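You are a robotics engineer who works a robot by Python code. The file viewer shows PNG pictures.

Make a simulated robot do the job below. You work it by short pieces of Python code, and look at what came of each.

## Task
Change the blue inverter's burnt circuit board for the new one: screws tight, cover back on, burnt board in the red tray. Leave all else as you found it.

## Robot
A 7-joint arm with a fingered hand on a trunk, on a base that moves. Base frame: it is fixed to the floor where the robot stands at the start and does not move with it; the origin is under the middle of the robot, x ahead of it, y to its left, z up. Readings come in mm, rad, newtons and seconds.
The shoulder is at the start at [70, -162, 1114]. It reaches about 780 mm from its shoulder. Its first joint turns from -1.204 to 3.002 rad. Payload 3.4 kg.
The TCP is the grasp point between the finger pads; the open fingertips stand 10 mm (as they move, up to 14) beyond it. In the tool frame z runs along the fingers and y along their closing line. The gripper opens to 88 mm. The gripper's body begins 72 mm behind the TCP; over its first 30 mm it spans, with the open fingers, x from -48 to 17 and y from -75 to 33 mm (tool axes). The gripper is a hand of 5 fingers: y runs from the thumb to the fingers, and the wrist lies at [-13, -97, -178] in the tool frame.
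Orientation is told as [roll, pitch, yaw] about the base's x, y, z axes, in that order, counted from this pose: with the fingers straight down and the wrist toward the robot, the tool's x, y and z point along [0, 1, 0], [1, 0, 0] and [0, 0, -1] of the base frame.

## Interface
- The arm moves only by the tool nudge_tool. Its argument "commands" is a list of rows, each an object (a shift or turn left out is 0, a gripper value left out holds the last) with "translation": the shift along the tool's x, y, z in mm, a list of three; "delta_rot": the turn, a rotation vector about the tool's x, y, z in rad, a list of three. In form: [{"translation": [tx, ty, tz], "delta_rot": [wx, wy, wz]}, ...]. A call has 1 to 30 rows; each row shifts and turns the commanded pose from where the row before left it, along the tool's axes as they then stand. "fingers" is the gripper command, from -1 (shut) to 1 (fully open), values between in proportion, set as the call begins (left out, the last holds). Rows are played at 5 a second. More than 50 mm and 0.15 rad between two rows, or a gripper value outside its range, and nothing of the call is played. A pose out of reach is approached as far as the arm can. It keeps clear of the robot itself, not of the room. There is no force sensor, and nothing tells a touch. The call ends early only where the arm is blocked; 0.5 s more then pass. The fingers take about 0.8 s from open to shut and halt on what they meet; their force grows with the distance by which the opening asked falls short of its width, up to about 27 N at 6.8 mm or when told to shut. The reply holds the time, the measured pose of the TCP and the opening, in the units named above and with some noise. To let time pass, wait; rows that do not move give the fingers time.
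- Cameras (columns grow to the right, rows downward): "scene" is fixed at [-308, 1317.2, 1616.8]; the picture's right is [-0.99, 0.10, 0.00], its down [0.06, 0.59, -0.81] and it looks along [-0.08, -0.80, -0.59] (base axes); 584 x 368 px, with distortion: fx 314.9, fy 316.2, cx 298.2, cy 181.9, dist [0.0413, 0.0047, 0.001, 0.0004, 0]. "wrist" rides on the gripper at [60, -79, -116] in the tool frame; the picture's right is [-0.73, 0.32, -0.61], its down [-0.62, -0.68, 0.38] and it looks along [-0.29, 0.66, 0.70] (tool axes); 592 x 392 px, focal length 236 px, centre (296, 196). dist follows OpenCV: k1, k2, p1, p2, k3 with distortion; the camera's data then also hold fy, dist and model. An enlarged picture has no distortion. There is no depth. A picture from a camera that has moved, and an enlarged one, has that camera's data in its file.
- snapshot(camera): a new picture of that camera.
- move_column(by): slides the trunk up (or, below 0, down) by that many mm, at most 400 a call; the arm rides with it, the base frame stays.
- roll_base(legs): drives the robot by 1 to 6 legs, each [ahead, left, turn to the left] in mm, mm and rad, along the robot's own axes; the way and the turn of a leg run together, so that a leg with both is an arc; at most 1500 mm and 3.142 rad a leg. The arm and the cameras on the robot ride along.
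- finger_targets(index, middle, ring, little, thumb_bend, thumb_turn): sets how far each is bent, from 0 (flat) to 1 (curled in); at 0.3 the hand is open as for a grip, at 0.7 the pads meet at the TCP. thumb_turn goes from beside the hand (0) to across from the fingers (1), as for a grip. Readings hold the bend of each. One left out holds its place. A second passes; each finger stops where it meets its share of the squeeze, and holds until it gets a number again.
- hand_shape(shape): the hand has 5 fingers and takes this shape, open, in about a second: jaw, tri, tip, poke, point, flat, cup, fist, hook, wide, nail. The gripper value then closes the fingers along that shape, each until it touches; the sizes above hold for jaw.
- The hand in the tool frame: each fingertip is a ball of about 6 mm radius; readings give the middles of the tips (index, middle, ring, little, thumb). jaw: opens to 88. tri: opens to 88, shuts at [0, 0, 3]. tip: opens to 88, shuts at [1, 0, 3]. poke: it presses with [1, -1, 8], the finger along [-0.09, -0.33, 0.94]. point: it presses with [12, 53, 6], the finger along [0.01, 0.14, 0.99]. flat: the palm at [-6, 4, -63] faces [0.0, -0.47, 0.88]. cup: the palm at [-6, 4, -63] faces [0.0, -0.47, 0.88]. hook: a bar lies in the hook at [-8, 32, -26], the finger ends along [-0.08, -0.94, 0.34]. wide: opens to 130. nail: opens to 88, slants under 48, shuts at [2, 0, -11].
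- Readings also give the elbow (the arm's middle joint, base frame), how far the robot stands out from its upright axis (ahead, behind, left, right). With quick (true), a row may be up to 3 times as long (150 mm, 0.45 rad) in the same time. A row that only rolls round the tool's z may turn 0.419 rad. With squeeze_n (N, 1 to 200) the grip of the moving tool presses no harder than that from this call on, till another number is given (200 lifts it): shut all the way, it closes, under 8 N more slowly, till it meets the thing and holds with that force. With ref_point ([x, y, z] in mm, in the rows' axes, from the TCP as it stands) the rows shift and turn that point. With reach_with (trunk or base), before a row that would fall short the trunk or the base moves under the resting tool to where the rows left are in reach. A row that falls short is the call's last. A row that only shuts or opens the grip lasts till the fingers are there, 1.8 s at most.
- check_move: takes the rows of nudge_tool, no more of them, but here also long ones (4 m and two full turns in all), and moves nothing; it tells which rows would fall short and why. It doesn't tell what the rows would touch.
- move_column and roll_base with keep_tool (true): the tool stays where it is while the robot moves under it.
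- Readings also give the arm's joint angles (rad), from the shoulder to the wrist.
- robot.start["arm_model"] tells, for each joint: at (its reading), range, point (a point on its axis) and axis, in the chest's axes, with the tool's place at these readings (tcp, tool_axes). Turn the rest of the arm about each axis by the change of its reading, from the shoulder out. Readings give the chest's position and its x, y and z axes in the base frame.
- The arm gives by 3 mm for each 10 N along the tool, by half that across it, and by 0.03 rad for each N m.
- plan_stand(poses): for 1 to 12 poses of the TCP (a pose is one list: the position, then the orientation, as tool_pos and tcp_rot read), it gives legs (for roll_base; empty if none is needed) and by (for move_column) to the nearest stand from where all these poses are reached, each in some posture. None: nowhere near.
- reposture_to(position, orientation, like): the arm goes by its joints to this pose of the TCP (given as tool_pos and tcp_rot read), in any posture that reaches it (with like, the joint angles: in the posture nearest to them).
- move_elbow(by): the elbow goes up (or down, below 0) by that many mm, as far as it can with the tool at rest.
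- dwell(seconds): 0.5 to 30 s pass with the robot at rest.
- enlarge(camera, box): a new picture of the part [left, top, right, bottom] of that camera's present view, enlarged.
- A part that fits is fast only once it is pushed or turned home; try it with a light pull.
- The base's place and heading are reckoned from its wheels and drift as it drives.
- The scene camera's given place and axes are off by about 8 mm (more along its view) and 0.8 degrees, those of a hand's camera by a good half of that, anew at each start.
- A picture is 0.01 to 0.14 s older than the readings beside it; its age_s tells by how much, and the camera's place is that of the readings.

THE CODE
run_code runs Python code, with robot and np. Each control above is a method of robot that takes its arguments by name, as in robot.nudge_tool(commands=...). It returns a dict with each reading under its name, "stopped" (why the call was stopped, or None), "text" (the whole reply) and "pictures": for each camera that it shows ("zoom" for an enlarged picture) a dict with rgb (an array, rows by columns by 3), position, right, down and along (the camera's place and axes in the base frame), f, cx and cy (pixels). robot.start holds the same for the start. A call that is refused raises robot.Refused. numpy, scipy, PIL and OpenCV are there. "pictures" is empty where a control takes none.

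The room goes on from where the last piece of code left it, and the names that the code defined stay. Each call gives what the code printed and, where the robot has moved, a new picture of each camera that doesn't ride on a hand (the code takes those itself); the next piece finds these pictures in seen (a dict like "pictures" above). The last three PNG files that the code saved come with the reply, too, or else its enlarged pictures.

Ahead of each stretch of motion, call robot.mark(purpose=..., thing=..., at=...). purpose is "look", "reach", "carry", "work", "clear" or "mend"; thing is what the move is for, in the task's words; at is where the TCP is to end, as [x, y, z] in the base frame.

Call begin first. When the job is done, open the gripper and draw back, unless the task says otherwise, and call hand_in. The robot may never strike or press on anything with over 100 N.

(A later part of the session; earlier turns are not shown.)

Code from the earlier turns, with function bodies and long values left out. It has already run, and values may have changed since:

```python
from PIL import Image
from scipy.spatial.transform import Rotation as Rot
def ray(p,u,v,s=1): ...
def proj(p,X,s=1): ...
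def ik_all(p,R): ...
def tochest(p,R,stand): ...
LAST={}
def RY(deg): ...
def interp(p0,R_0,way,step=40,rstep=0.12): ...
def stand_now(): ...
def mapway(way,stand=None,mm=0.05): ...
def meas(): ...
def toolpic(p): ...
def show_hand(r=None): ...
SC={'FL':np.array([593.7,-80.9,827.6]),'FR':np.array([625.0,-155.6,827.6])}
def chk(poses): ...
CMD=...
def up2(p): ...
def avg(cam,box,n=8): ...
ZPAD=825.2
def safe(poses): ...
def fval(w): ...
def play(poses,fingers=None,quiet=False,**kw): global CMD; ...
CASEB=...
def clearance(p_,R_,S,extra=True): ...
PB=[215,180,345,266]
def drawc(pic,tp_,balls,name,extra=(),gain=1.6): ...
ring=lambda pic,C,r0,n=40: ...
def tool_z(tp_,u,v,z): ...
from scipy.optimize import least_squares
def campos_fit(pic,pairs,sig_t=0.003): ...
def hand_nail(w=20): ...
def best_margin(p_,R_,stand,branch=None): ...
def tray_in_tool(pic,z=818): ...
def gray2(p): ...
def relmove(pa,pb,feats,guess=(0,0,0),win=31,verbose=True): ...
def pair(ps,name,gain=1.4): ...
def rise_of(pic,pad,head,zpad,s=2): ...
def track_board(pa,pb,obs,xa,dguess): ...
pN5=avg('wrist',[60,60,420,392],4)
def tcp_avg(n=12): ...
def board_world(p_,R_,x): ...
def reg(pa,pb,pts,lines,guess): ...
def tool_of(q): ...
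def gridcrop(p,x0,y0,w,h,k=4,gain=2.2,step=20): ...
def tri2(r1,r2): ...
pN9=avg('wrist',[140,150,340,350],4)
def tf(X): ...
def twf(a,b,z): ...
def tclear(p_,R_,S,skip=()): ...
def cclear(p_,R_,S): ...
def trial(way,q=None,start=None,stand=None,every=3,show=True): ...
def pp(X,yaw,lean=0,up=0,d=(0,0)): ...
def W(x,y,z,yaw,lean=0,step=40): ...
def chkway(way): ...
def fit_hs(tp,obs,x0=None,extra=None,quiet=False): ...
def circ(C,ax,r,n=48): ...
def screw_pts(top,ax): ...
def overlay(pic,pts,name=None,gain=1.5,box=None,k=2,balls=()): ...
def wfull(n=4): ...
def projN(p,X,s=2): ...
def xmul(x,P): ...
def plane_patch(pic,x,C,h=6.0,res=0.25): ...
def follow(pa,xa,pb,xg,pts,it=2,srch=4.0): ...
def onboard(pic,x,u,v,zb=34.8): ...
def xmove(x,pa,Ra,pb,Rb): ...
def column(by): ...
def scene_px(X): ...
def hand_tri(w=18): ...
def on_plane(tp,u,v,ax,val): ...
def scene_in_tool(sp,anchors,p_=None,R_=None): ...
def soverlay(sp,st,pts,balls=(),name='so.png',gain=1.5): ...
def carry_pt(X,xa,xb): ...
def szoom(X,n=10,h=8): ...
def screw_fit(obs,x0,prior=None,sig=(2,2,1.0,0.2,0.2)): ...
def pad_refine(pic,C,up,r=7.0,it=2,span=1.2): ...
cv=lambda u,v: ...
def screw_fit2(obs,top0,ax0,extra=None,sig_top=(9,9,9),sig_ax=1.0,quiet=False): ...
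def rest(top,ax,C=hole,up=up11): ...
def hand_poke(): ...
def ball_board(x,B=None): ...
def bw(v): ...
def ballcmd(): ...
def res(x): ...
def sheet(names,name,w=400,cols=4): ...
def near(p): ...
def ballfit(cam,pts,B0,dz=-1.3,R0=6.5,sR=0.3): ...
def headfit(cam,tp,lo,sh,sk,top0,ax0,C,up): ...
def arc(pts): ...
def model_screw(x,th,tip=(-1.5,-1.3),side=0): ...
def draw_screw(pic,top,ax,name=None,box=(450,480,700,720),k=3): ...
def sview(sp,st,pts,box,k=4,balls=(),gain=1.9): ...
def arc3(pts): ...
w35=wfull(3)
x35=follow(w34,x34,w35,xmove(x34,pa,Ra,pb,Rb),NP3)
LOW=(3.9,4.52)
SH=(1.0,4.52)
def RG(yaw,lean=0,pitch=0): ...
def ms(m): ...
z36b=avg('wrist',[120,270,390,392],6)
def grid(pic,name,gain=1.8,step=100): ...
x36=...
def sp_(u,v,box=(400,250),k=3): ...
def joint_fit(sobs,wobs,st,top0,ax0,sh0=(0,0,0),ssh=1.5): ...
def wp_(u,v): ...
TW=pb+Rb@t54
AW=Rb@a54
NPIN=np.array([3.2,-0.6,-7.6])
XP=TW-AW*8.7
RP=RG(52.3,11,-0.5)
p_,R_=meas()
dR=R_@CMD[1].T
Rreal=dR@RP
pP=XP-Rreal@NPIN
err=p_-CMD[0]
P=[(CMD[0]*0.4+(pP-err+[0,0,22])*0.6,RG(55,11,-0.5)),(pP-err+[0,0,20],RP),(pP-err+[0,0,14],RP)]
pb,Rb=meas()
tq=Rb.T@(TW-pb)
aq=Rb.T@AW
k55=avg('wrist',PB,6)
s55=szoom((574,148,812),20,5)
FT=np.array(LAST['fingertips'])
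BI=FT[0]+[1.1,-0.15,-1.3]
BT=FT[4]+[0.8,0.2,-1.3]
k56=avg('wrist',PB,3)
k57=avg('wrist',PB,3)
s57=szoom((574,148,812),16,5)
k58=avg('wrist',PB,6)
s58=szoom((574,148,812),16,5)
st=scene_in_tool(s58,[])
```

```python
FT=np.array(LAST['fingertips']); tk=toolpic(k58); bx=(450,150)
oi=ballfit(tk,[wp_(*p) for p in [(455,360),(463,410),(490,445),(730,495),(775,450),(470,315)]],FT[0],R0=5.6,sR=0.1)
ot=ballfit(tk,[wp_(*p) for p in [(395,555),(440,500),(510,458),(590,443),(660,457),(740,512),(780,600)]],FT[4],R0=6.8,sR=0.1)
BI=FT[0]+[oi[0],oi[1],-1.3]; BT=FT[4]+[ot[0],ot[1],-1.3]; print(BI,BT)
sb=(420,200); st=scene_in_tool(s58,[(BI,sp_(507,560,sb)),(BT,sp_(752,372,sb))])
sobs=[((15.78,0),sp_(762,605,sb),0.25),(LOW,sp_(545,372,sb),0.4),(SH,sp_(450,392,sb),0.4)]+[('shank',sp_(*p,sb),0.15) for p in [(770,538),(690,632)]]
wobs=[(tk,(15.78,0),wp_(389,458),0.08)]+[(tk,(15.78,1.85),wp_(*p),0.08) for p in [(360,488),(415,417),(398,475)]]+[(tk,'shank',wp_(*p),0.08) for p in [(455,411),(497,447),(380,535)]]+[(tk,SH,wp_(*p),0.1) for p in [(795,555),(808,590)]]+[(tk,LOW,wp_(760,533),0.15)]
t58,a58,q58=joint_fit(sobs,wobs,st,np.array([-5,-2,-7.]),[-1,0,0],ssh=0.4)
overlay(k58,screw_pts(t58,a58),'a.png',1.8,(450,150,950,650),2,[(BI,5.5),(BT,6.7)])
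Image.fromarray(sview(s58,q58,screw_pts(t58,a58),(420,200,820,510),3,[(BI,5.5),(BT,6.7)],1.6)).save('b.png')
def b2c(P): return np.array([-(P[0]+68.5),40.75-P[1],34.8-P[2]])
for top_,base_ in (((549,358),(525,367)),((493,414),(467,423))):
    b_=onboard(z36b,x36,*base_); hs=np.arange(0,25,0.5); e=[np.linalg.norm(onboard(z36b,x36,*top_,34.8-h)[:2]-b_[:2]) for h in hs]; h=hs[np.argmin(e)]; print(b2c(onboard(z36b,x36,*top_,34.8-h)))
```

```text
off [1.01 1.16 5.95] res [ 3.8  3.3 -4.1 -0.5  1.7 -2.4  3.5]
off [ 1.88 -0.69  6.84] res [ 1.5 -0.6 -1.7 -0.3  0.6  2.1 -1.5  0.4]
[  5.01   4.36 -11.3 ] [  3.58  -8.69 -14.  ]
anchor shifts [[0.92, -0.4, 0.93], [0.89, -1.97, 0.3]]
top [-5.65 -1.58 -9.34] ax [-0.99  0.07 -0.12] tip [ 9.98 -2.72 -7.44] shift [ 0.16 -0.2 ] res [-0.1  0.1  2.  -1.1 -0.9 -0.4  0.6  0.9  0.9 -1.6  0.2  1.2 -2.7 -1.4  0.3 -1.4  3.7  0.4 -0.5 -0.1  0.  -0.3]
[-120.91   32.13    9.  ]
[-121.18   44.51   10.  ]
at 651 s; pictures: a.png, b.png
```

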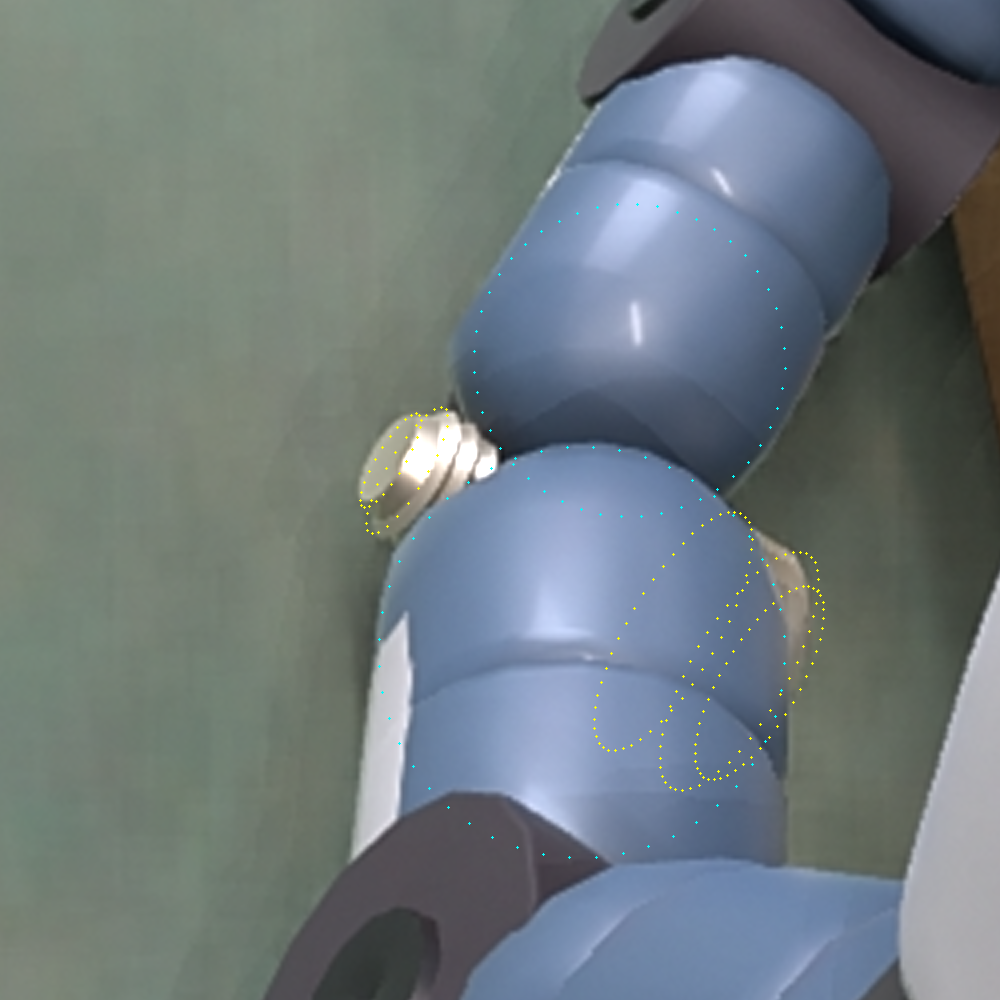

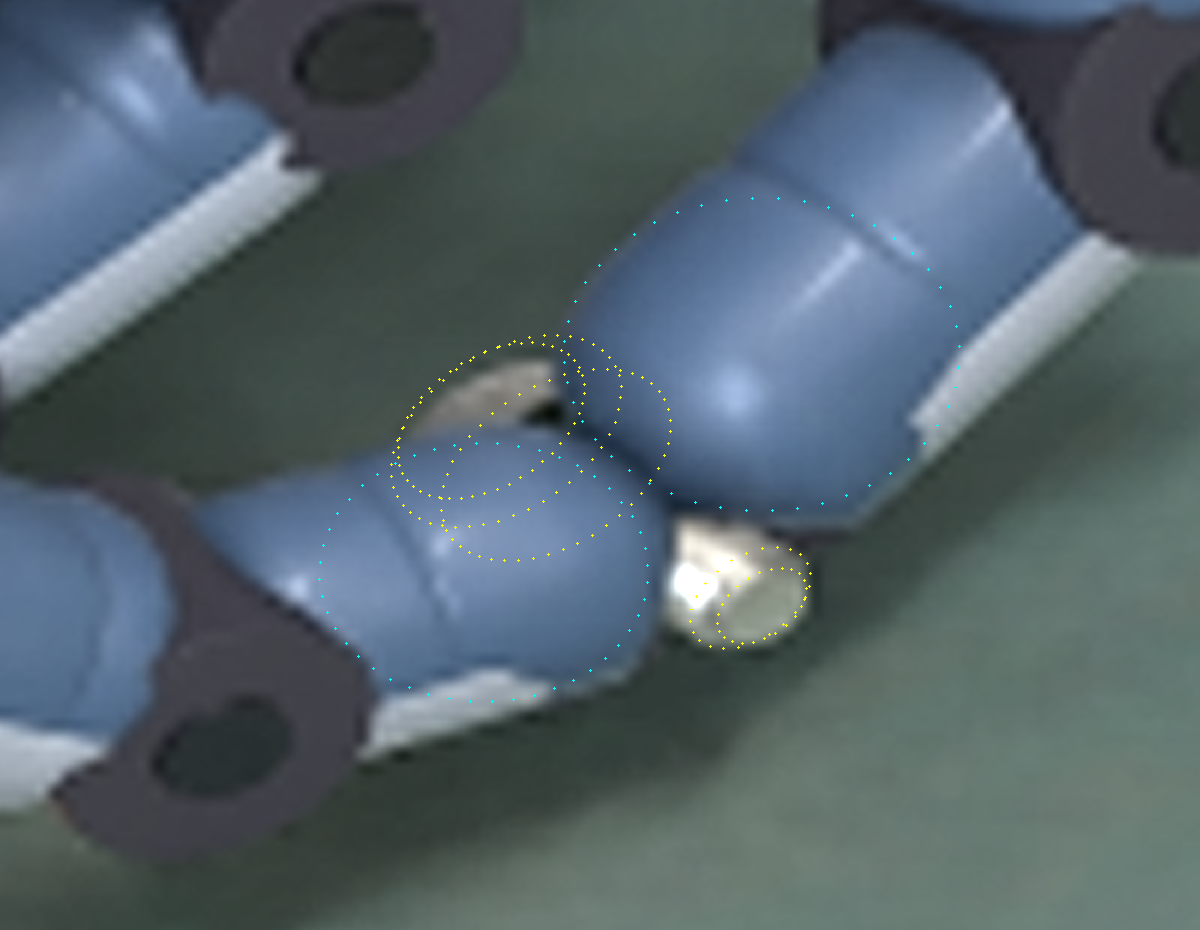

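```python
CASEB['scap']=((-126,27,825),(-116,50,836))
STIP=np.array([10.0,-2.7,-7.3]); SN=hand_nail(9); SN[:,0]+=2.5*(SN[:,2]>-50); SN[-8:-4,3]-=7; SN[-4,3]=19
XN=np.r_[SC['NL'][:2],ZPAD+1.0]; rows=[]
for lean in range(15,62,5):
  for yaw in range(-60,270,5):
   for pitch in (-8,0,8):
    R2=RG(yaw,lean,pitch); p2=XN-R2@STIP; c=[c for c in clearance(p2,R2,SN) if c[1]!='board']
    if c[0][0]>2:
        m=ik_all(*tochest(p2,R2,stand_now()))[1]
        if m.max()>0.08: rows.append((lean,yaw,pitch,c[:2],ms(m)[:50],round(m.max(),2)))
for r in rows:
    if r[2]==0 or r[3][0][0]>5: print(*r)
```

```text
at 651 s; pictures: none, as the robot has not moved
```

```python
print(len(SN),SN[:26].round(1))
for lean in (25,35,45,55):
  for yaw in (115,125,135,145,160,-40,-20):
    R2=RG(yaw,lean,0); p2=XN-R2@STIP; c=[c for c in clearance(p2,R2,SN)]
    m=ik_all(*tochest(p2,R2,stand_now()))[1]; print(lean,yaw,c[:4],round(m.max(),2))
```

```text
99 [[  5.   27.  -66.    9. ]
 [  4.8  30.5 -57.2   8.6]
 [  7.   34.  -48.5   8.2]
 [  6.8  37.5 -39.8   7.9]
 [  6.5  41.  -31.    7.5]
 [  6.5  41.  -31.    7.5]
 [  6.2  36.6 -26.8   7.4]
 [  6.   32.3 -22.5   7.2]
 [  5.8  28.  -18.2   7.1]
 [  5.5  23.6 -14.    7. ]
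 [  5.5  23.6 -14.    7. ]
 [  5.2  20.5 -13.1   6.8]
 [  5.   17.3 -12.2   6.5]
 [  4.8  14.2 -11.4   6.2]
 [  0.  -22.  -78.   14. ]
 [  0.  -25.3 -70.   13. ]
 [  0.  -28.6 -62.   12. ]
 [  0.  -31.9 -54.   11. ]
 [  2.5 -35.2 -46.   10. ]
 [  2.5 -35.2 -46.    9. ]
 [  2.5 -34.4 -38.5   8.8]
 [  2.5 -33.6 -31.    8.5]
 [  2.5 -32.7 -23.5   8.2]
 [  2.5 -31.9 -16.    8. ]
 [  2.5 -31.9 -16.    8. ]
 [  2.5 -26.7 -14.6   7.6]]
25 115 [(-7.9, 'relay2'), (-1.2, 'scap'), (1.4, 'board'), (4.5, 'tabL2')] 0.57
25 125 [(-7.1, 'relay2'), (-5.8, 'scap'), (1.4, 'board'), (7.5, 'tabL2')] 0.54
25 135 [(-6.6, 'scap'), (-4.7, 'relay2'), (1.4, 'board'), (10.4, 'tabL2')] 0.54
25 145 [(-5.2, 'relay2'), (-4.5, 'panelo'), (-4.3, 'scap'), (1.4, 'board')] 0.52
25 160 [(-4.6, 'panelo'), (-3.9, 'relay2'), (0.8, 'board'), (1.5, 'hs1')] 0.47
25 -40 [(-5.9, 'relay2'), (-5.2, 'scap'), (-1.7, 'hs1'), (0.7, 'board')] 0.28
25 -20 [(-7.9, 'hs1'), (-1.9, 'lpanel'), (-0.9, 'relay2'), (-0.2, 'scap')] 0.27
35 115 [(-7.5, 'relay2'), (0.8, 'scap'), (2.2, 'board'), (5.6, 'tabL2')] 0.37
35 125 [(-4.0, 'relay2'), (-4.0, 'scap'), (2.2, 'board'), (8.5, 'tabL2')] 0.4
35 135 [(-6.4, 'scap'), (-2.5, 'relay2'), (2.0, 'board'), (11.4, 'tabL2')] 0.41
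35 145 [(-5.0, 'scap'), (-2.0, 'relay2'), (1.6, 'board'), (6.1, 'panelo')] 0.39
35 160 [(-0.1, 'scap'), (0.4, 'relay2'), (1.1, 'board'), (2.7, 'panelo')] 0.34
35 -40 [(-9.7, 'relay2'), (-6.8, 'hs1'), (-5.4, 'scap'), (0.0, 'lpanel')] 0.28
35 -20 [(-12.7, 'lpanel'), (-7.9, 'hs1'), (-7.3, 'relay2'), (1.1, 'board')] 0.23
45 115 [(-7.4, 'relay2'), (2.5, 'board'), (2.7, 'scap'), (6.0, 'tabN')] 0.18
45 125 [(-2.6, 'relay2'), (-2.1, 'scap'), (2.4, 'board'), (9.4, 'tabN')] 0.19
45 135 [(-6.2, 'scap'), (-0.1, 'relay2'), (2.1, 'board'), (10.0, 'panelo')] 0.2
45 145 [(-5.8, 'scap'), (1.3, 'relay2'), (1.7, 'board'), (2.0, 'panelo')] 0.06
45 160 [(-1.7, 'scap'), (-1.4, 'panelo'), (1.3, 'board'), (2.1, 'panel')] 0.02
45 -40 [(-10.0, 'relay2'), (-8.2, 'hs1'), (-5.4, 'scap'), (-4.5, 'trafo')] 0.27
45 -20 [(-19.0, 'lpanel'), (-10.0, 'relay2'), (-8.2, 'hs1'), (1.3, 'board')] 0.22
55 115 [(-5.3, 'relay2'), (2.5, 'board'), (3.8, 'tabN'), (4.4, 'scap')] 0.19
55 125 [(-0.9, 'relay2'), (-0.3, 'scap'), (2.3, 'board'), (6.9, 'tabN')] 0.13
55 135 [(-5.1, 'scap'), (1.9, 'board'), (2.3, 'relay2'), (8.3, 'panelo')] 0.08
55 145 [(-7.6, 'panelo'), (-6.6, 'scap'), (-1.4, 'panel'), (1.5, 'board')] 0.08
55 160 [(-19.5, 'panelo'), (-13.7, 'panel'), (-3.1, 'scap'), (1.4, 'board')] 0.03
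55 -40 [(-11.0, 'relay2'), (-9.7, 'trafo'), (-8.6, 'hs1'), (-7.1, 'lpanel')] 0.25
55 -20 [(-19.0, 'lpanel'), (-11.0, 'relay2'), (-8.5, 'hs1'), (-3.2, 'relay1')] 0.18
at 651 s; pictures: none, as the robot has not moved
```

```python
grid(pN9,'a.png',1.7); grid(pN5,'b.png',1.7); grid(w35,'c.png',1.7)
```

```text
at 651 s; pictures: a.png, b.png, c.png
```

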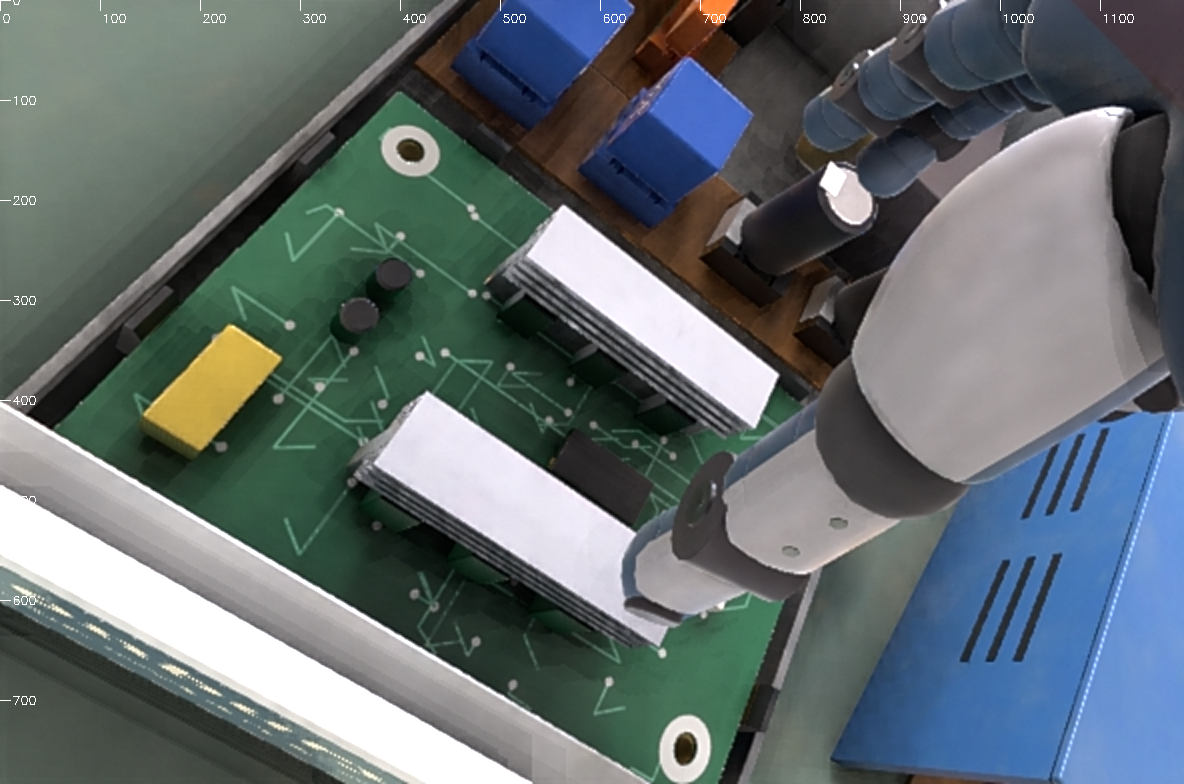

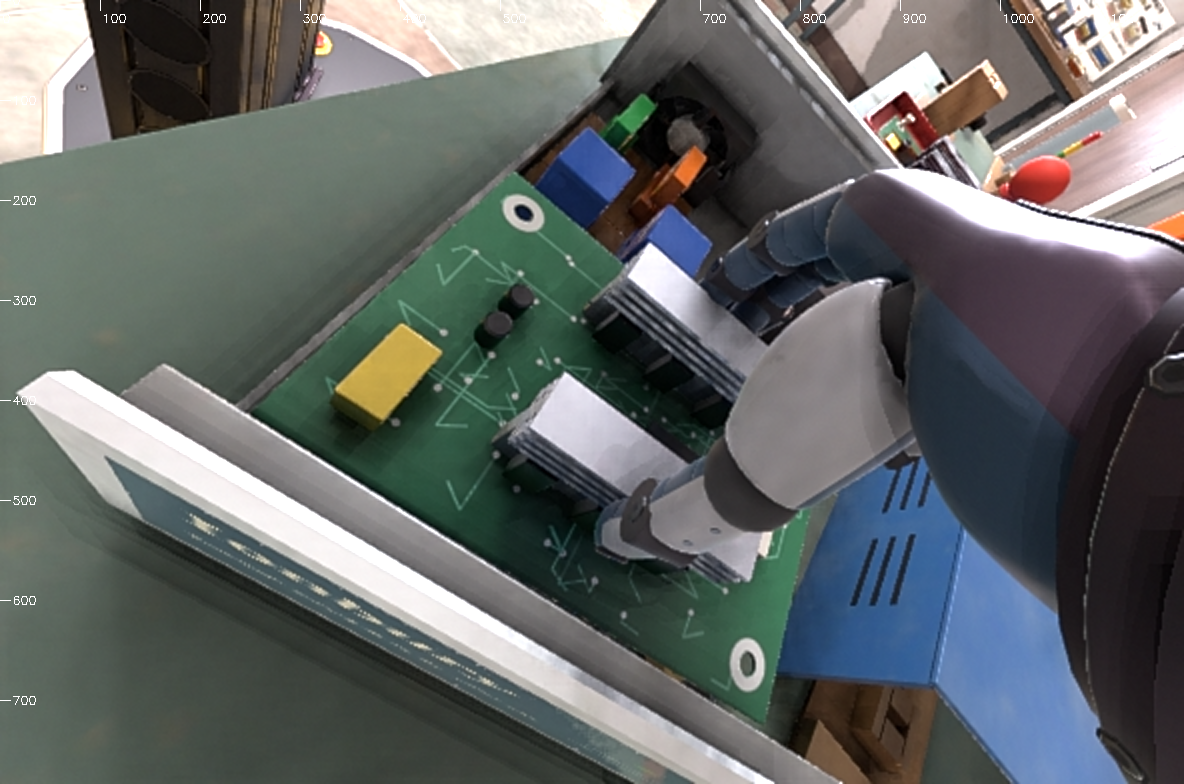

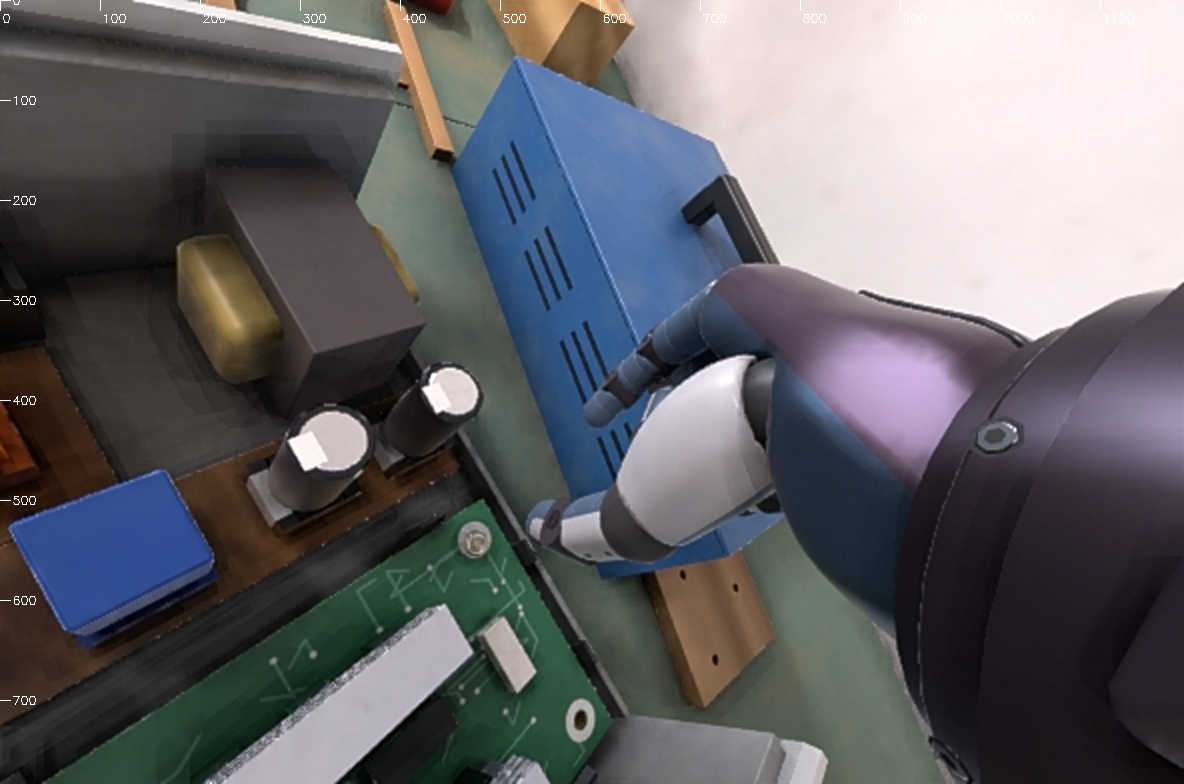

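```python
t9=toolpic(pN9)
x9=fit_hs(t9,{'pNL':(410,151),'pFR':(685,748),'cNL':(399,92),'1NL':(562,206),'1NR':(526,250),'1FL':(778,374),'1FR':(754,428),'2NL':(427,392),'2NR':(373,459),'2FR':(660,643)},x0=np.array([0,-5,50,0,0,0.]))
def tri_c(items):
    A=np.zeros((3,3));b=np.zeros(3)
    for pic,x,(u,v) in items:
        o,d=ray(toolpic(pic),u,v,2); Rr=Rot.from_rotvec(x[3:]).as_matrix(); o=(o-x[:3])@Rr; d=d@Rr; M=np.eye(3)-np.outer(d,d); A+=M; b+=M@o
    return b2c(np.linalg.solve(A,b))
print('relay1 far-left top',tri_c([(pN9,x9,(753,116)),(w35,x35,(164,470))]),'far-right',tri_c([(pN9,x9,(719,172)),(w35,x35,(213,556))]),'near-right',tri_c([(pN9,x9,(648,112)),(w35,x35,(66,629))]),'near-left',tri_c([(pN9,x9,(689,58)),(w35,x35,(11,522))]))
for nm,px,h in [('r2 top far-right',(602,50),31),('r2 top far-left',(634,8),31),('r2 base near-right',(453,67),-5),('r2 base far-right',(527,130),-5),('r1 base nr',(580,172),-5),('r1 base fr',(649,228),-5),('scap1',(394,274),10),('scap2',(358,314),10),('yel',(232,325),15),('yel',(281,357),15),('tabN',(333,131),5),('tabN',(297,162),5),('tabL2',(480,125),5),('tabL2',(512,152),5),('wall',(300,130),0)]:
    print(nm,b2c(onboard(pN9,x9,*px,34.8-h)))
```

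```text
board in tool [ 1.43 -3.61 66.03] [0.66 0.52 0.37] res [-0.3  0.5  0.3  0.3  0.1 -0.7  0.7 -1.7 -0.4  4.6 -0.2 -0.7  0.1 -0.7 -0.2 -3.6  0.6  1.4 -0.7  0.5]
relay1 far-left top [-72.88 -62.08  28.36] far-right [-72.83 -37.49  27.85] near-right [-98.54 -37.4   27.97] near-left [-98.08 -62.79  28.16]
r2 top far-right [-117.92  -40.72   31.  ]
r2 top far-left [-118.52  -60.21   31.  ]
r2 base near-right [-144.29  -31.82   -5.  ]
r2 base far-right [-118.3  -30.9   -5. ]
r1 base nr [-99.36 -31.06  -5.  ]
r1 base fr [-73.27 -30.91  -5.  ]
scap1 [-120.79   32.86   10.  ]
scap2 [-121.09   44.9    10.  ]
yel [-137.97   62.57   15.  ]
yel [-127.09   62.55   15.  ]
tabN [-152.38   10.84    5.  ]
tabN [-152.86   22.42    5.  ]
tabL2 [-128.57  -15.88    5.  ]
tabL2 [-117.93  -15.47    5.  ]
wall [-158.2   13.1   -0. ]
at 651 s; pictures: none, as the robot has not moved
```

```python
CASEB['relay1']=((-99,-63,810),(-72.5,-37,853.5)); CASEB['relay2']=((-144.5,-63,810),(-118,-37,853.5)); CASEB['sock2']=((-145,-66,810),(-118,-31,826))
CASEB['yel']=((-138.5,62,825),(-126.5,88,841)); CASEB['scap']=((-125,28.5,825),(-116.8,49,835.5)); CASEB['tabN']=((-154,10,810),(-150,23,831)); CASEB['tabL2']=((-129,-18,810),(-117,-13.5,831)); CASEB['wallN']=((-161,-150,800),(-157,99,825.5))
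rows=[]
for lean in range(20,62,5):
  for yaw in range(100,200,5):
   for pitch in (-10,-5,0,5,10):
    R2=RG(yaw,lean,pitch); p2=XN-R2@STIP; ca=clearance(p2,R2,SN); c=[c for c in ca if c[1]!='board']
    if c[0][0]>1.5:
        m=ik_all(*tochest(p2,R2,stand_now()))[1]
        if m.max()>0.06: rows.append((lean,yaw,pitch,c[:3],[q[0] for q in ca if q[1]=='board'],ms(m)[:36],round(m.max(),2)))
for r in rows: print(*r)
```

```text
35 160 0 [(1.6, 'scap'), (1.8, 'wallN'), (2.7, 'panelo')] [1.1] bbb................................. 0.34
40 165 0 [(1.6, 'wallN'), (1.7, 'panelo'), (1.7, 'scap')] [1.2] bb.................................. 0.25
55 115 10 [(1.8, 'relay2'), (3.3, 'scap'), (4.9, 'tabL2')] [-0.3] ...............bbbb................. 0.12
55 120 5 [(1.9, 'scap'), (2.8, 'relay2'), (4.7, 'sock2')] [1.9] ...............bbbbb................ 0.14
60 115 10 [(2.7, 'relay2'), (4.1, 'scap'), (5.1, 'tabN')] [-0.5] ..............#bbbb................. 0.13
60 120 5 [(2.7, 'scap'), (3.4, 'relay2'), (4.5, 'sock2')] [1.7] ..............##bbb................. 0.13
60 125 0 [(1.6, 'scap'), (3.0, 'sock2'), (3.9, 'relay2')] [2.2] ...............#bbb................. 0.14
at 651 s; pictures: none, as the robot has not moved
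```

```python
RN=RG(120,58,4); pN_=XN-RN@STIP; print(pN_,clearance(pN_,RN,SN)[:8])
EN=np.array([-2,1.5,5.5])
wayN=[(CMD[0]+[-2,5,45],RG(56,11,0),25),(np.array([550,130,935.]),RG(75,12,0),40),(np.array([515,20,962.]),RG(98,25,2),40),(np.array([478,-95,955.]),RG(114,46,3),40),(pN_+EN+[0,0,95],RN,30),(pN_+EN+[0,0,62],RN,20)]
mapway([(w[0],w[1]) for w in wayN]+[(pN_,RN)])
P=interp(*CMD,wayN); print(len(P),[clearance(p2-[0,0,6],R2,SN)[0] for p2,R2 in P])
chk(P+[(pN_+EN+[0,0,z_],RN) for z_ in (40,20,0)])
print([clearance(pN_+[0,0,z_],RN,SN)[:2] for z_ in (60,40,25,15,8)])
_=trial(wayN+[(pN_+EN,RN)])
```

```text
[ 474.25 -125.08  830.98] [(2.1, 'board'), (2.6, 'scap'), (2.8, 'relay2'), (4.2, 'sock2'), (5.5, 'tabL2'), (6.9, 'tabN'), (7.3, 'wallN'), (18.5, 'bench')]
[571. 152. 855.] [-11.   0.  56.] ...........aaaaa########aaaaa###............
[550. 130. 935.] [-12.   0.  75.] .######aaaa######aaaaaa####.................
[515.  20. 962.] [-25.  -2.  98.] #########b################..................
[478. -95. 955.] [-46.  -3. 115.] #######bbbbb.........##.....................
[ 472. -124.  931.] [-58.  -3. 122.] ######bbbbbb................................
[ 472. -124.  898.] [-58.  -3. 122.] ..........bbb......#........................
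[ 474. -125.  831.] [-58.  -3. 122.] ...............bbbbb........................
17 [(17.7, 'cover'), (23.2, 'cover'), (34.0, 'lpanel'), (30.3, 'lpanel'), (42.8, 'lpanel'), (39.9, 'lpanel'), (43.6, 'lpanel'), (50.3, 'lpanel'), (56.7, 'lpanel'), (58.5, 'lpanel'), (66.6, 'lpanel'), (78.3, 'lpanel'), (89.2, 'hs1'), (77.4, 'hs1'), (68.0, 'hs1'), (53.5, 'hs1'), (37.3, 'relay2')]
every row is in reach
[[(36.4, 'relay2'), (38.3, 'hs1')], [(18.0, 'relay2'), (26.6, 'hs1')], [(6.2, 'relay2'), (19.1, 'scap')], [(2.8, 'relay2'), (10.3, 'scap')], [(2.8, 'relay2'), (5.3, 'scap')]]
     0 [-0.17  0.29  0.34  2.02 -2.74  1.27  2.76] sw  -25 m 0.12 dq 0.07 e 0.0
     3 [-0.24  0.55  0.38  2.22 -2.41  1.39  2.76] sw  -40 m 0.02 dq 0.16 e 0.0
     6 [-0.57  0.64  0.72  2.33 -2.    1.29  2.37] sw  -54 m 0.13 dq 0.22 e 0.0
     9 [-0.83  0.45  1.08  2.28 -1.57  1.27  1.64] sw  -60 m 0.14 dq 0.27 e 0.0
    12 [-0.95  0.28  1.25  2.01 -1.19  1.39  0.85] sw  -66 m 0.02 dq 0.25 e 0.0
    15 [-1.02  0.32  1.1   1.69 -0.94  1.39  0.29] sw  -78 m 0.02 dq 0.05 e 0.0
    18 [-0.89  0.35  0.94  1.43 -0.98  1.39  0.07] sw  -80 m 0.02 dq 0.00 e 0.0
n 19 minmargin 0.02 maxdq 0.28 maxE 0.0 min|q6| 1.26 end [-0.89  0.35  0.94  1.43 -0.98  1.39  0.07] sw -80
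at 651 s; pictures: scene
```

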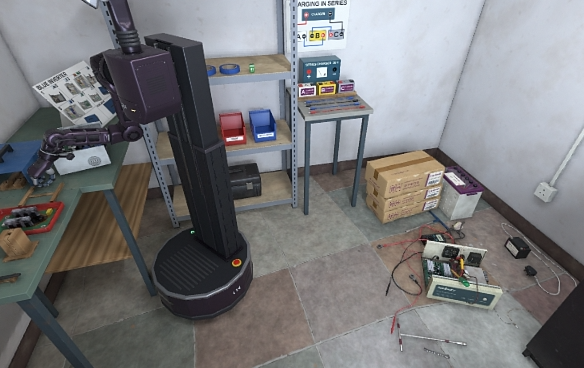

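```python
st0=stand_now()
for h in (1200,1236,1280,1320,1360):
    q_,m=ik_all(*tochest(pN_,RN,(st0[0],st0[1],st0[2],h))); print(h,ms(m)[:40],m.max().round(2),q_[1,m[1].argmax()])
for h in (1300,1340,1380):
    print(h); mapway([(w[0],w[1]) for w in wayN],(st0[0],st0[1],st0[2],h))
```

```text
1200 ............#....bbb.................... 0.11 [-1.05  0.41  0.9   1.54 -0.83  1.29  0.07]
1236 ...............bbbbb.................... 0.15 [-1.01  0.46  0.77  1.4  -0.77  1.26 -0.06]
1280 #####bbbbbbb#####bb..................... 0.18 [-0.95  0.55  0.56  1.2  -0.62  1.23 -0.26]
1320 #####bbbbbbb######...................... 0.2 [-0.87  0.82 -0.05  0.97  0.01  1.21 -0.67]
1360 ........................................ 0.04 [-0.58  0.76 -0.26  0.6   0.    1.37 -0.7 ]
1300
[571. 152. 855.] [-11.   0.  56.] .........aaaaaaaaaaa####aaaa#########aaaaa..
[550. 130. 935.] [-12.   0.  75.] ..######aaa.a####aaaaa########..............
[515.  20. 962.] [-25.  -2.  98.] ###########################.................
[478. -95. 955.] [-46.  -3. 115.] ######bbbbbbb......####.....................
[ 472. -124.  931.] [-58.  -3. 122.] ............#....bbb........................
[ 472. -124.  898.] [-58.  -3. 122.] ...............bbbbb........................
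1340
[571. 152. 855.] [-11.   0.  56.] .......aaaaaaaaaaaaaaaaaaaaa##########aaaaaa
[550. 130. 935.] [-12.   0.  75.] ..........aaaa###aaaa###########............
[515.  20. 962.] [-25.  -2.  98.] ##########b......###########................
[478. -95. 955.] [-46.  -3. 115.] .............b....#####.....................
[ 472. -124.  931.] [-58.  -3. 122.] ...............bbbbb........................
[ 472. -124.  898.] [-58.  -3. 122.] ###.......bb#####bb.........................
1380
[571. 152. 855.] [-11.   0.  56.] ......###aaaaaaaaaaaaaaaaaa#############aaaa
[550. 130. 935.] [-12.   0.  75.] ........##aaaaa##aaaa##############.........
[515.  20. 962.] [-25.  -2.  98.] ..#####.......###############...............
[478. -95. 955.] [-46.  -3. 115.] ................#######.....................
[ 472. -124.  931.] [-58.  -3. 122.] #####b.bbbbb#####bb.........................
[ 472. -124.  898.] [-58.  -3. 122.] #####bbbbbbb######..........................
at 651 s; pictures: none, as the robot has not moved
```

```python
column(80)
wayN=[(np.array([555,130,938.]),RG(72,12,0),35),(np.array([515,20,958.]),RG(98,25,2),40),(np.array([480,-95,945.]),RG(114,46,3),40),(pN_+EN+[0,0,85],RN,30),(pN_+EN+[0,0,60],RN,15)]
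P=interp(*CMD,wayN); safe(P); print(min(clearance(p2-[0,0,6],R2,SN)[0] for p2,R2 in P))
play(P); show_hand()
w59=wfull(5); k59=avg('wrist',PB,6); grid(w59,'a.png',1.6); overlay(k59,screw_pts(t58,a58),'b.png',1.8,(450,150,950,650),2)
```

```text
col t 652.6 [572.8 145.  885.2] err [-0.48 -1.59 -5.23] [-0.195, 0.271, 0.339, 1.96, -2.759, 1.175, 2.749] 1313.4 None
(33.9, 'lpanel')
t 656.4 pos [474.6, -128.7, 889.7] err [ 2.35 -5.12 -6.78] [ 0.64 -0.64  0.47] w 0.1 q [-0.902, 0.428, 0.801, 1.295, -0.86, 1.351, -0.086] h 1315.9
 bend [0.76, 0.99, 1.0, 1.0, 0.52, 1.0] tips [[4.5, 2.5, -10.2], [-6.7, -1.9, -48.0], [-20.8, -4.5, -54.5], [-31.0, -4.9, -58.4], [2.2, -6.8, -12.0]] w 0.1
at 656 s; pictures: scene, a.png, b.png
```

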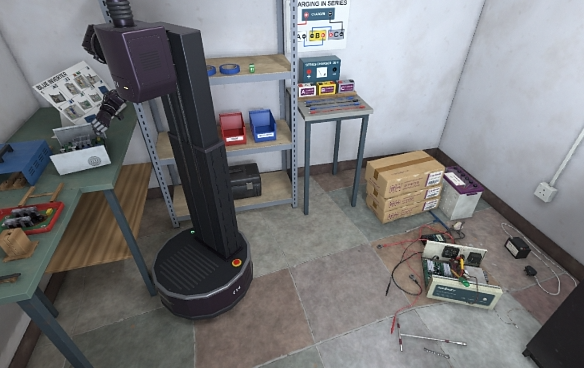

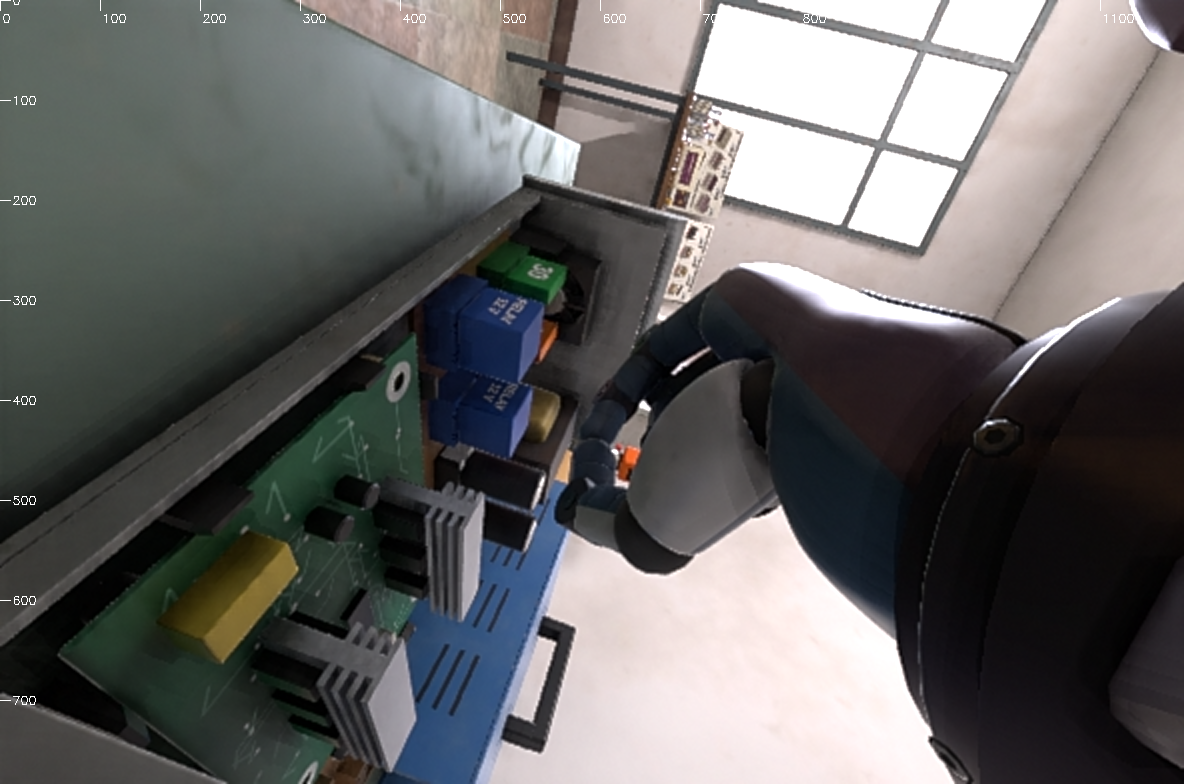

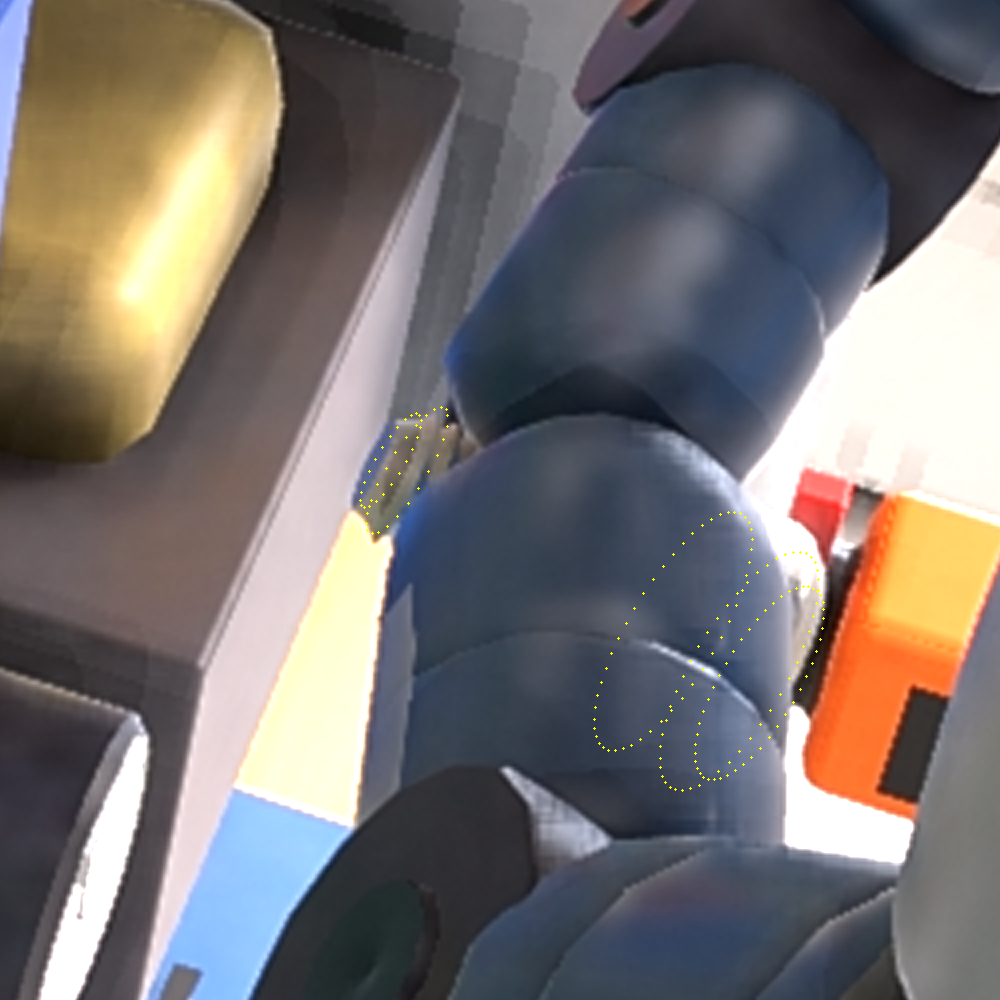

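```python
za=avg('wrist',[140,150,290,290],6); zb=avg('wrist',[20,250,260,392],6); zc=avg('wrist',[178,162,226,208],8)
grid(za,'a.png',1.8); grid(zb,'b.png',1.8); grid(zc,'c.png',1.8)
```

```text
at 656 s; pictures: a.png, b.png, c.png
```

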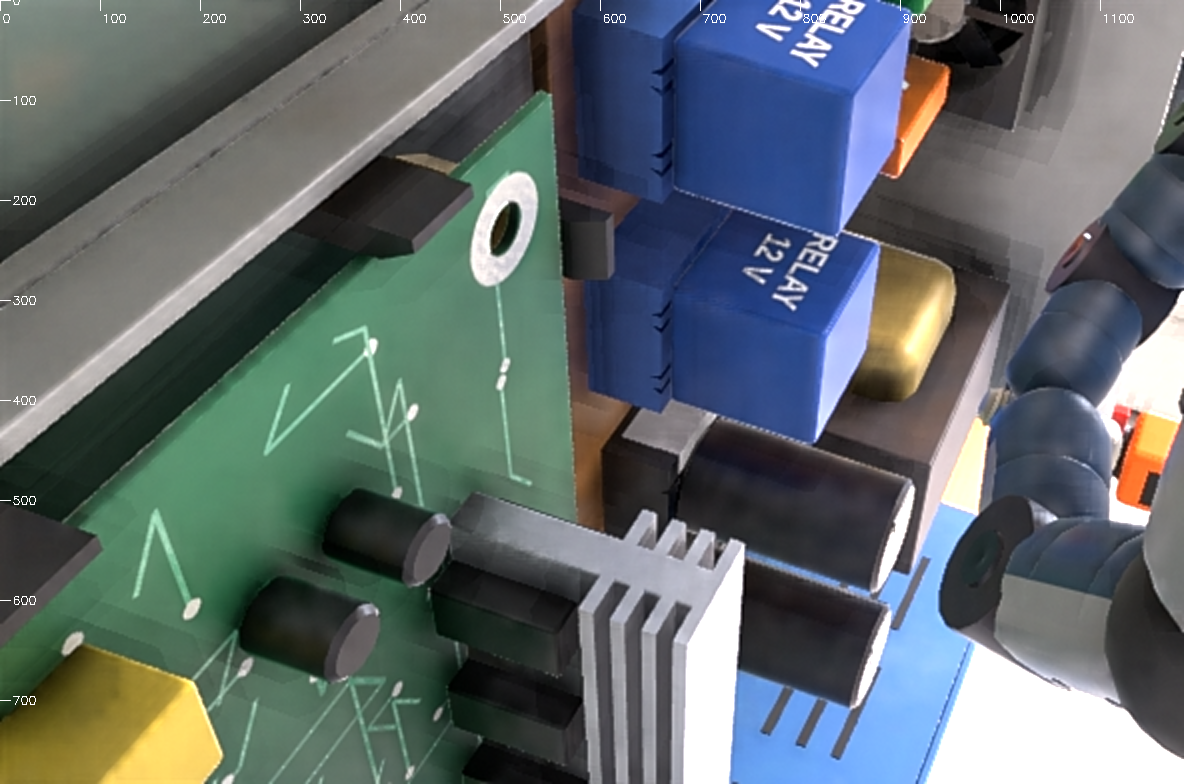

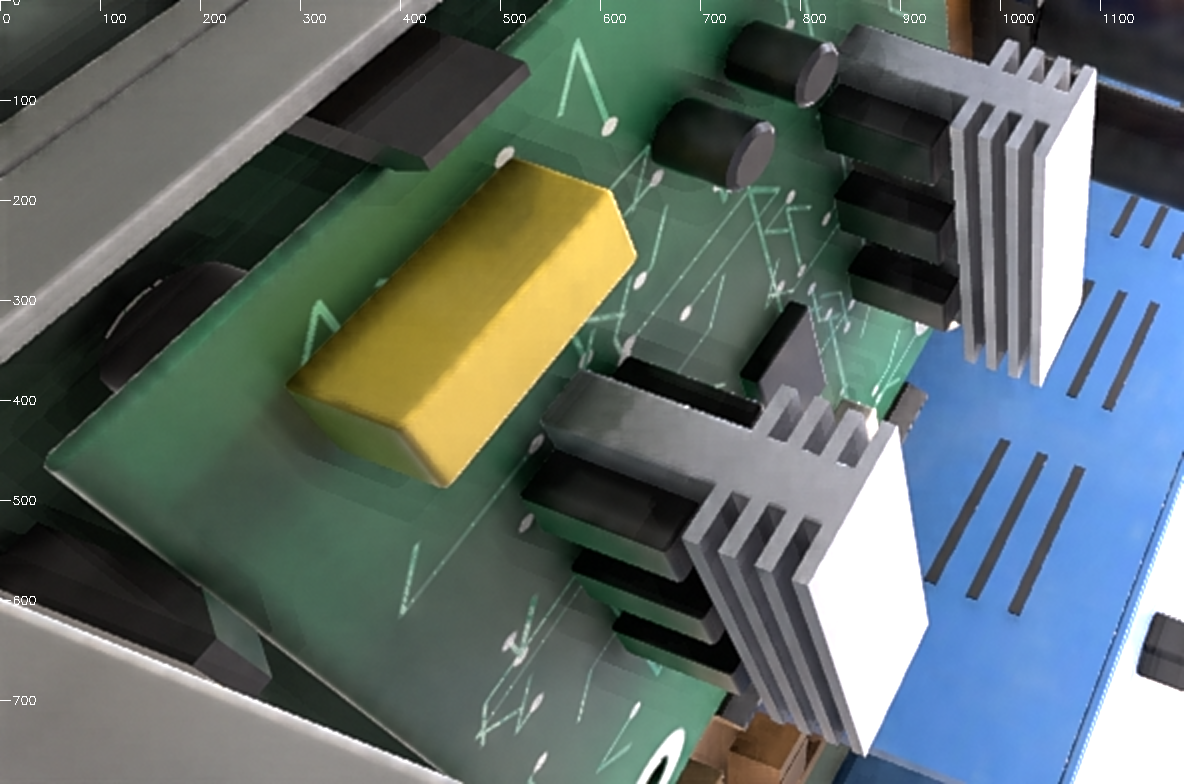

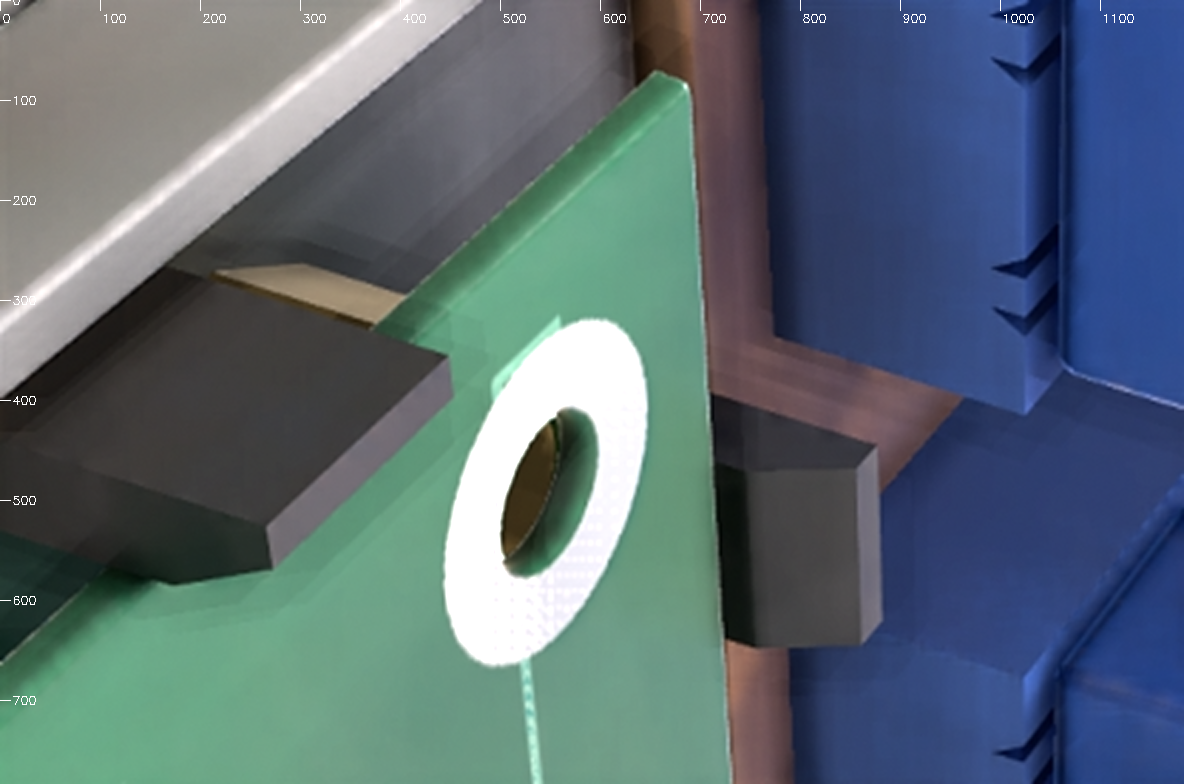

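```python
MM={'1NL':(34.2,34.1,0),'1NR':(34.2,18,0),'1FL':(-34.2,34.1,0),'1FR':(-34.2,18,0),'2NL':(34.2,-18,0),'2NR':(34.2,-34.1,0),'2FL':(-34.2,-18,0),'2FR':(-34.2,-34.1,0),'pNL':(68.5,40.75,34.8),'pFL':(-68.5,40.75,34.8),'pFR':(-68.5,-40.75,34.8),'cNL':(80.5,52.7,34.8),'cNR':(80.5,-52.7,34.8)}
def fit_pts(items,x0):
    it=[(toolpic(p),np.array(MM[k] if isinstance(k,str) else k,float),np.array(px,float)) for p,k,px in items]
    def res(x): return np.concatenate([(proj(t,xmul(x,X[None])[0],2)-px)*np.linalg.norm(xmul(x,X[None])[0]-t['position'])/(2*t['f'])/0.15 for t,X,px in it])
    s=least_squares(res,x0,loss='soft_l1'); print('x',s.x[:3],np.degrees(s.x[3:]),'res',s.fun.round(1)); return s.x
p_,R_=meas(); pw,Rw=p_,R_
Rb_=R_.T@RY(112.6); cb=np.r_[(np.array(SC['NL'][:2])+np.array(SC['FR'][:2]))/2,ZPAD+34.8]; x0=np.r_[R_.T@(cb-p_),Rot.from_matrix(Rb_).as_rotvec()]; print(x0)
D9=lambda u,v:onboard(pN9,x9,u,v)
items=[(zc,'pNL',(548,492)),(zc,'cNL',(691,86)),(zb,'cNR',(50,467)),(zb,'1NL',(1097,68)),(zb,'1NR',(1043,153)),(zb,'1FR',(1043,386)),(zb,'2NL',(898,426)),(zb,'2NR',(808,584)),(zb,'2FL',(929,623)),(zb,'2FR',(866,756)),
 (za,D9(339,212),(372,346)),(za,D9(401,236),(413,412)),(za,D9(471,208),(505,365)),(za,D9(475,216),(501,383)),(za,D9(290,325),(192,608))]
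x59=fit_pts(items,x0)
Rr=Rot.from_rotvec(x59[3:]).as_matrix(); up=-Rr[:,2]; hq=xmul(x59,np.array([MM['pNL']]))[0]; print('hole',hq,'world',p_+R_@hq,'up',R_@up)
zt=avg('wrist',[268,230,316,262],10); grid(zt,'a.png',2.2)
s59=szoom(p_,20,5); Image.fromarray(np.clip(up2(s59)*1.6,0,255).astype(np.uint8)).save('b.png')
```

```text
[ -3.56 -52.41  57.31   0.14   1.02   0.12]
x [ -1.94 -53.34  56.76] [ 8.17 58.48  6.81] res [-1.3  0.1  0.5 -1.1  4.8  0.1 -0.3  2.6  2.9  7.4 -1.7  3.1 -0.7 -0.7 -0.4  0.4  0.6  0.6  0.7 -1.  -1.4 -0.2 -0.6 -0.5  0.7 -0.9  0.9 -1.7 -2.   0.2]
hole [61.96 -4.11 24.26] world [ 465.19 -134.71  823.98] up [-0.  0.  1.]
at 656 s; pictures: a.png, b.png
```

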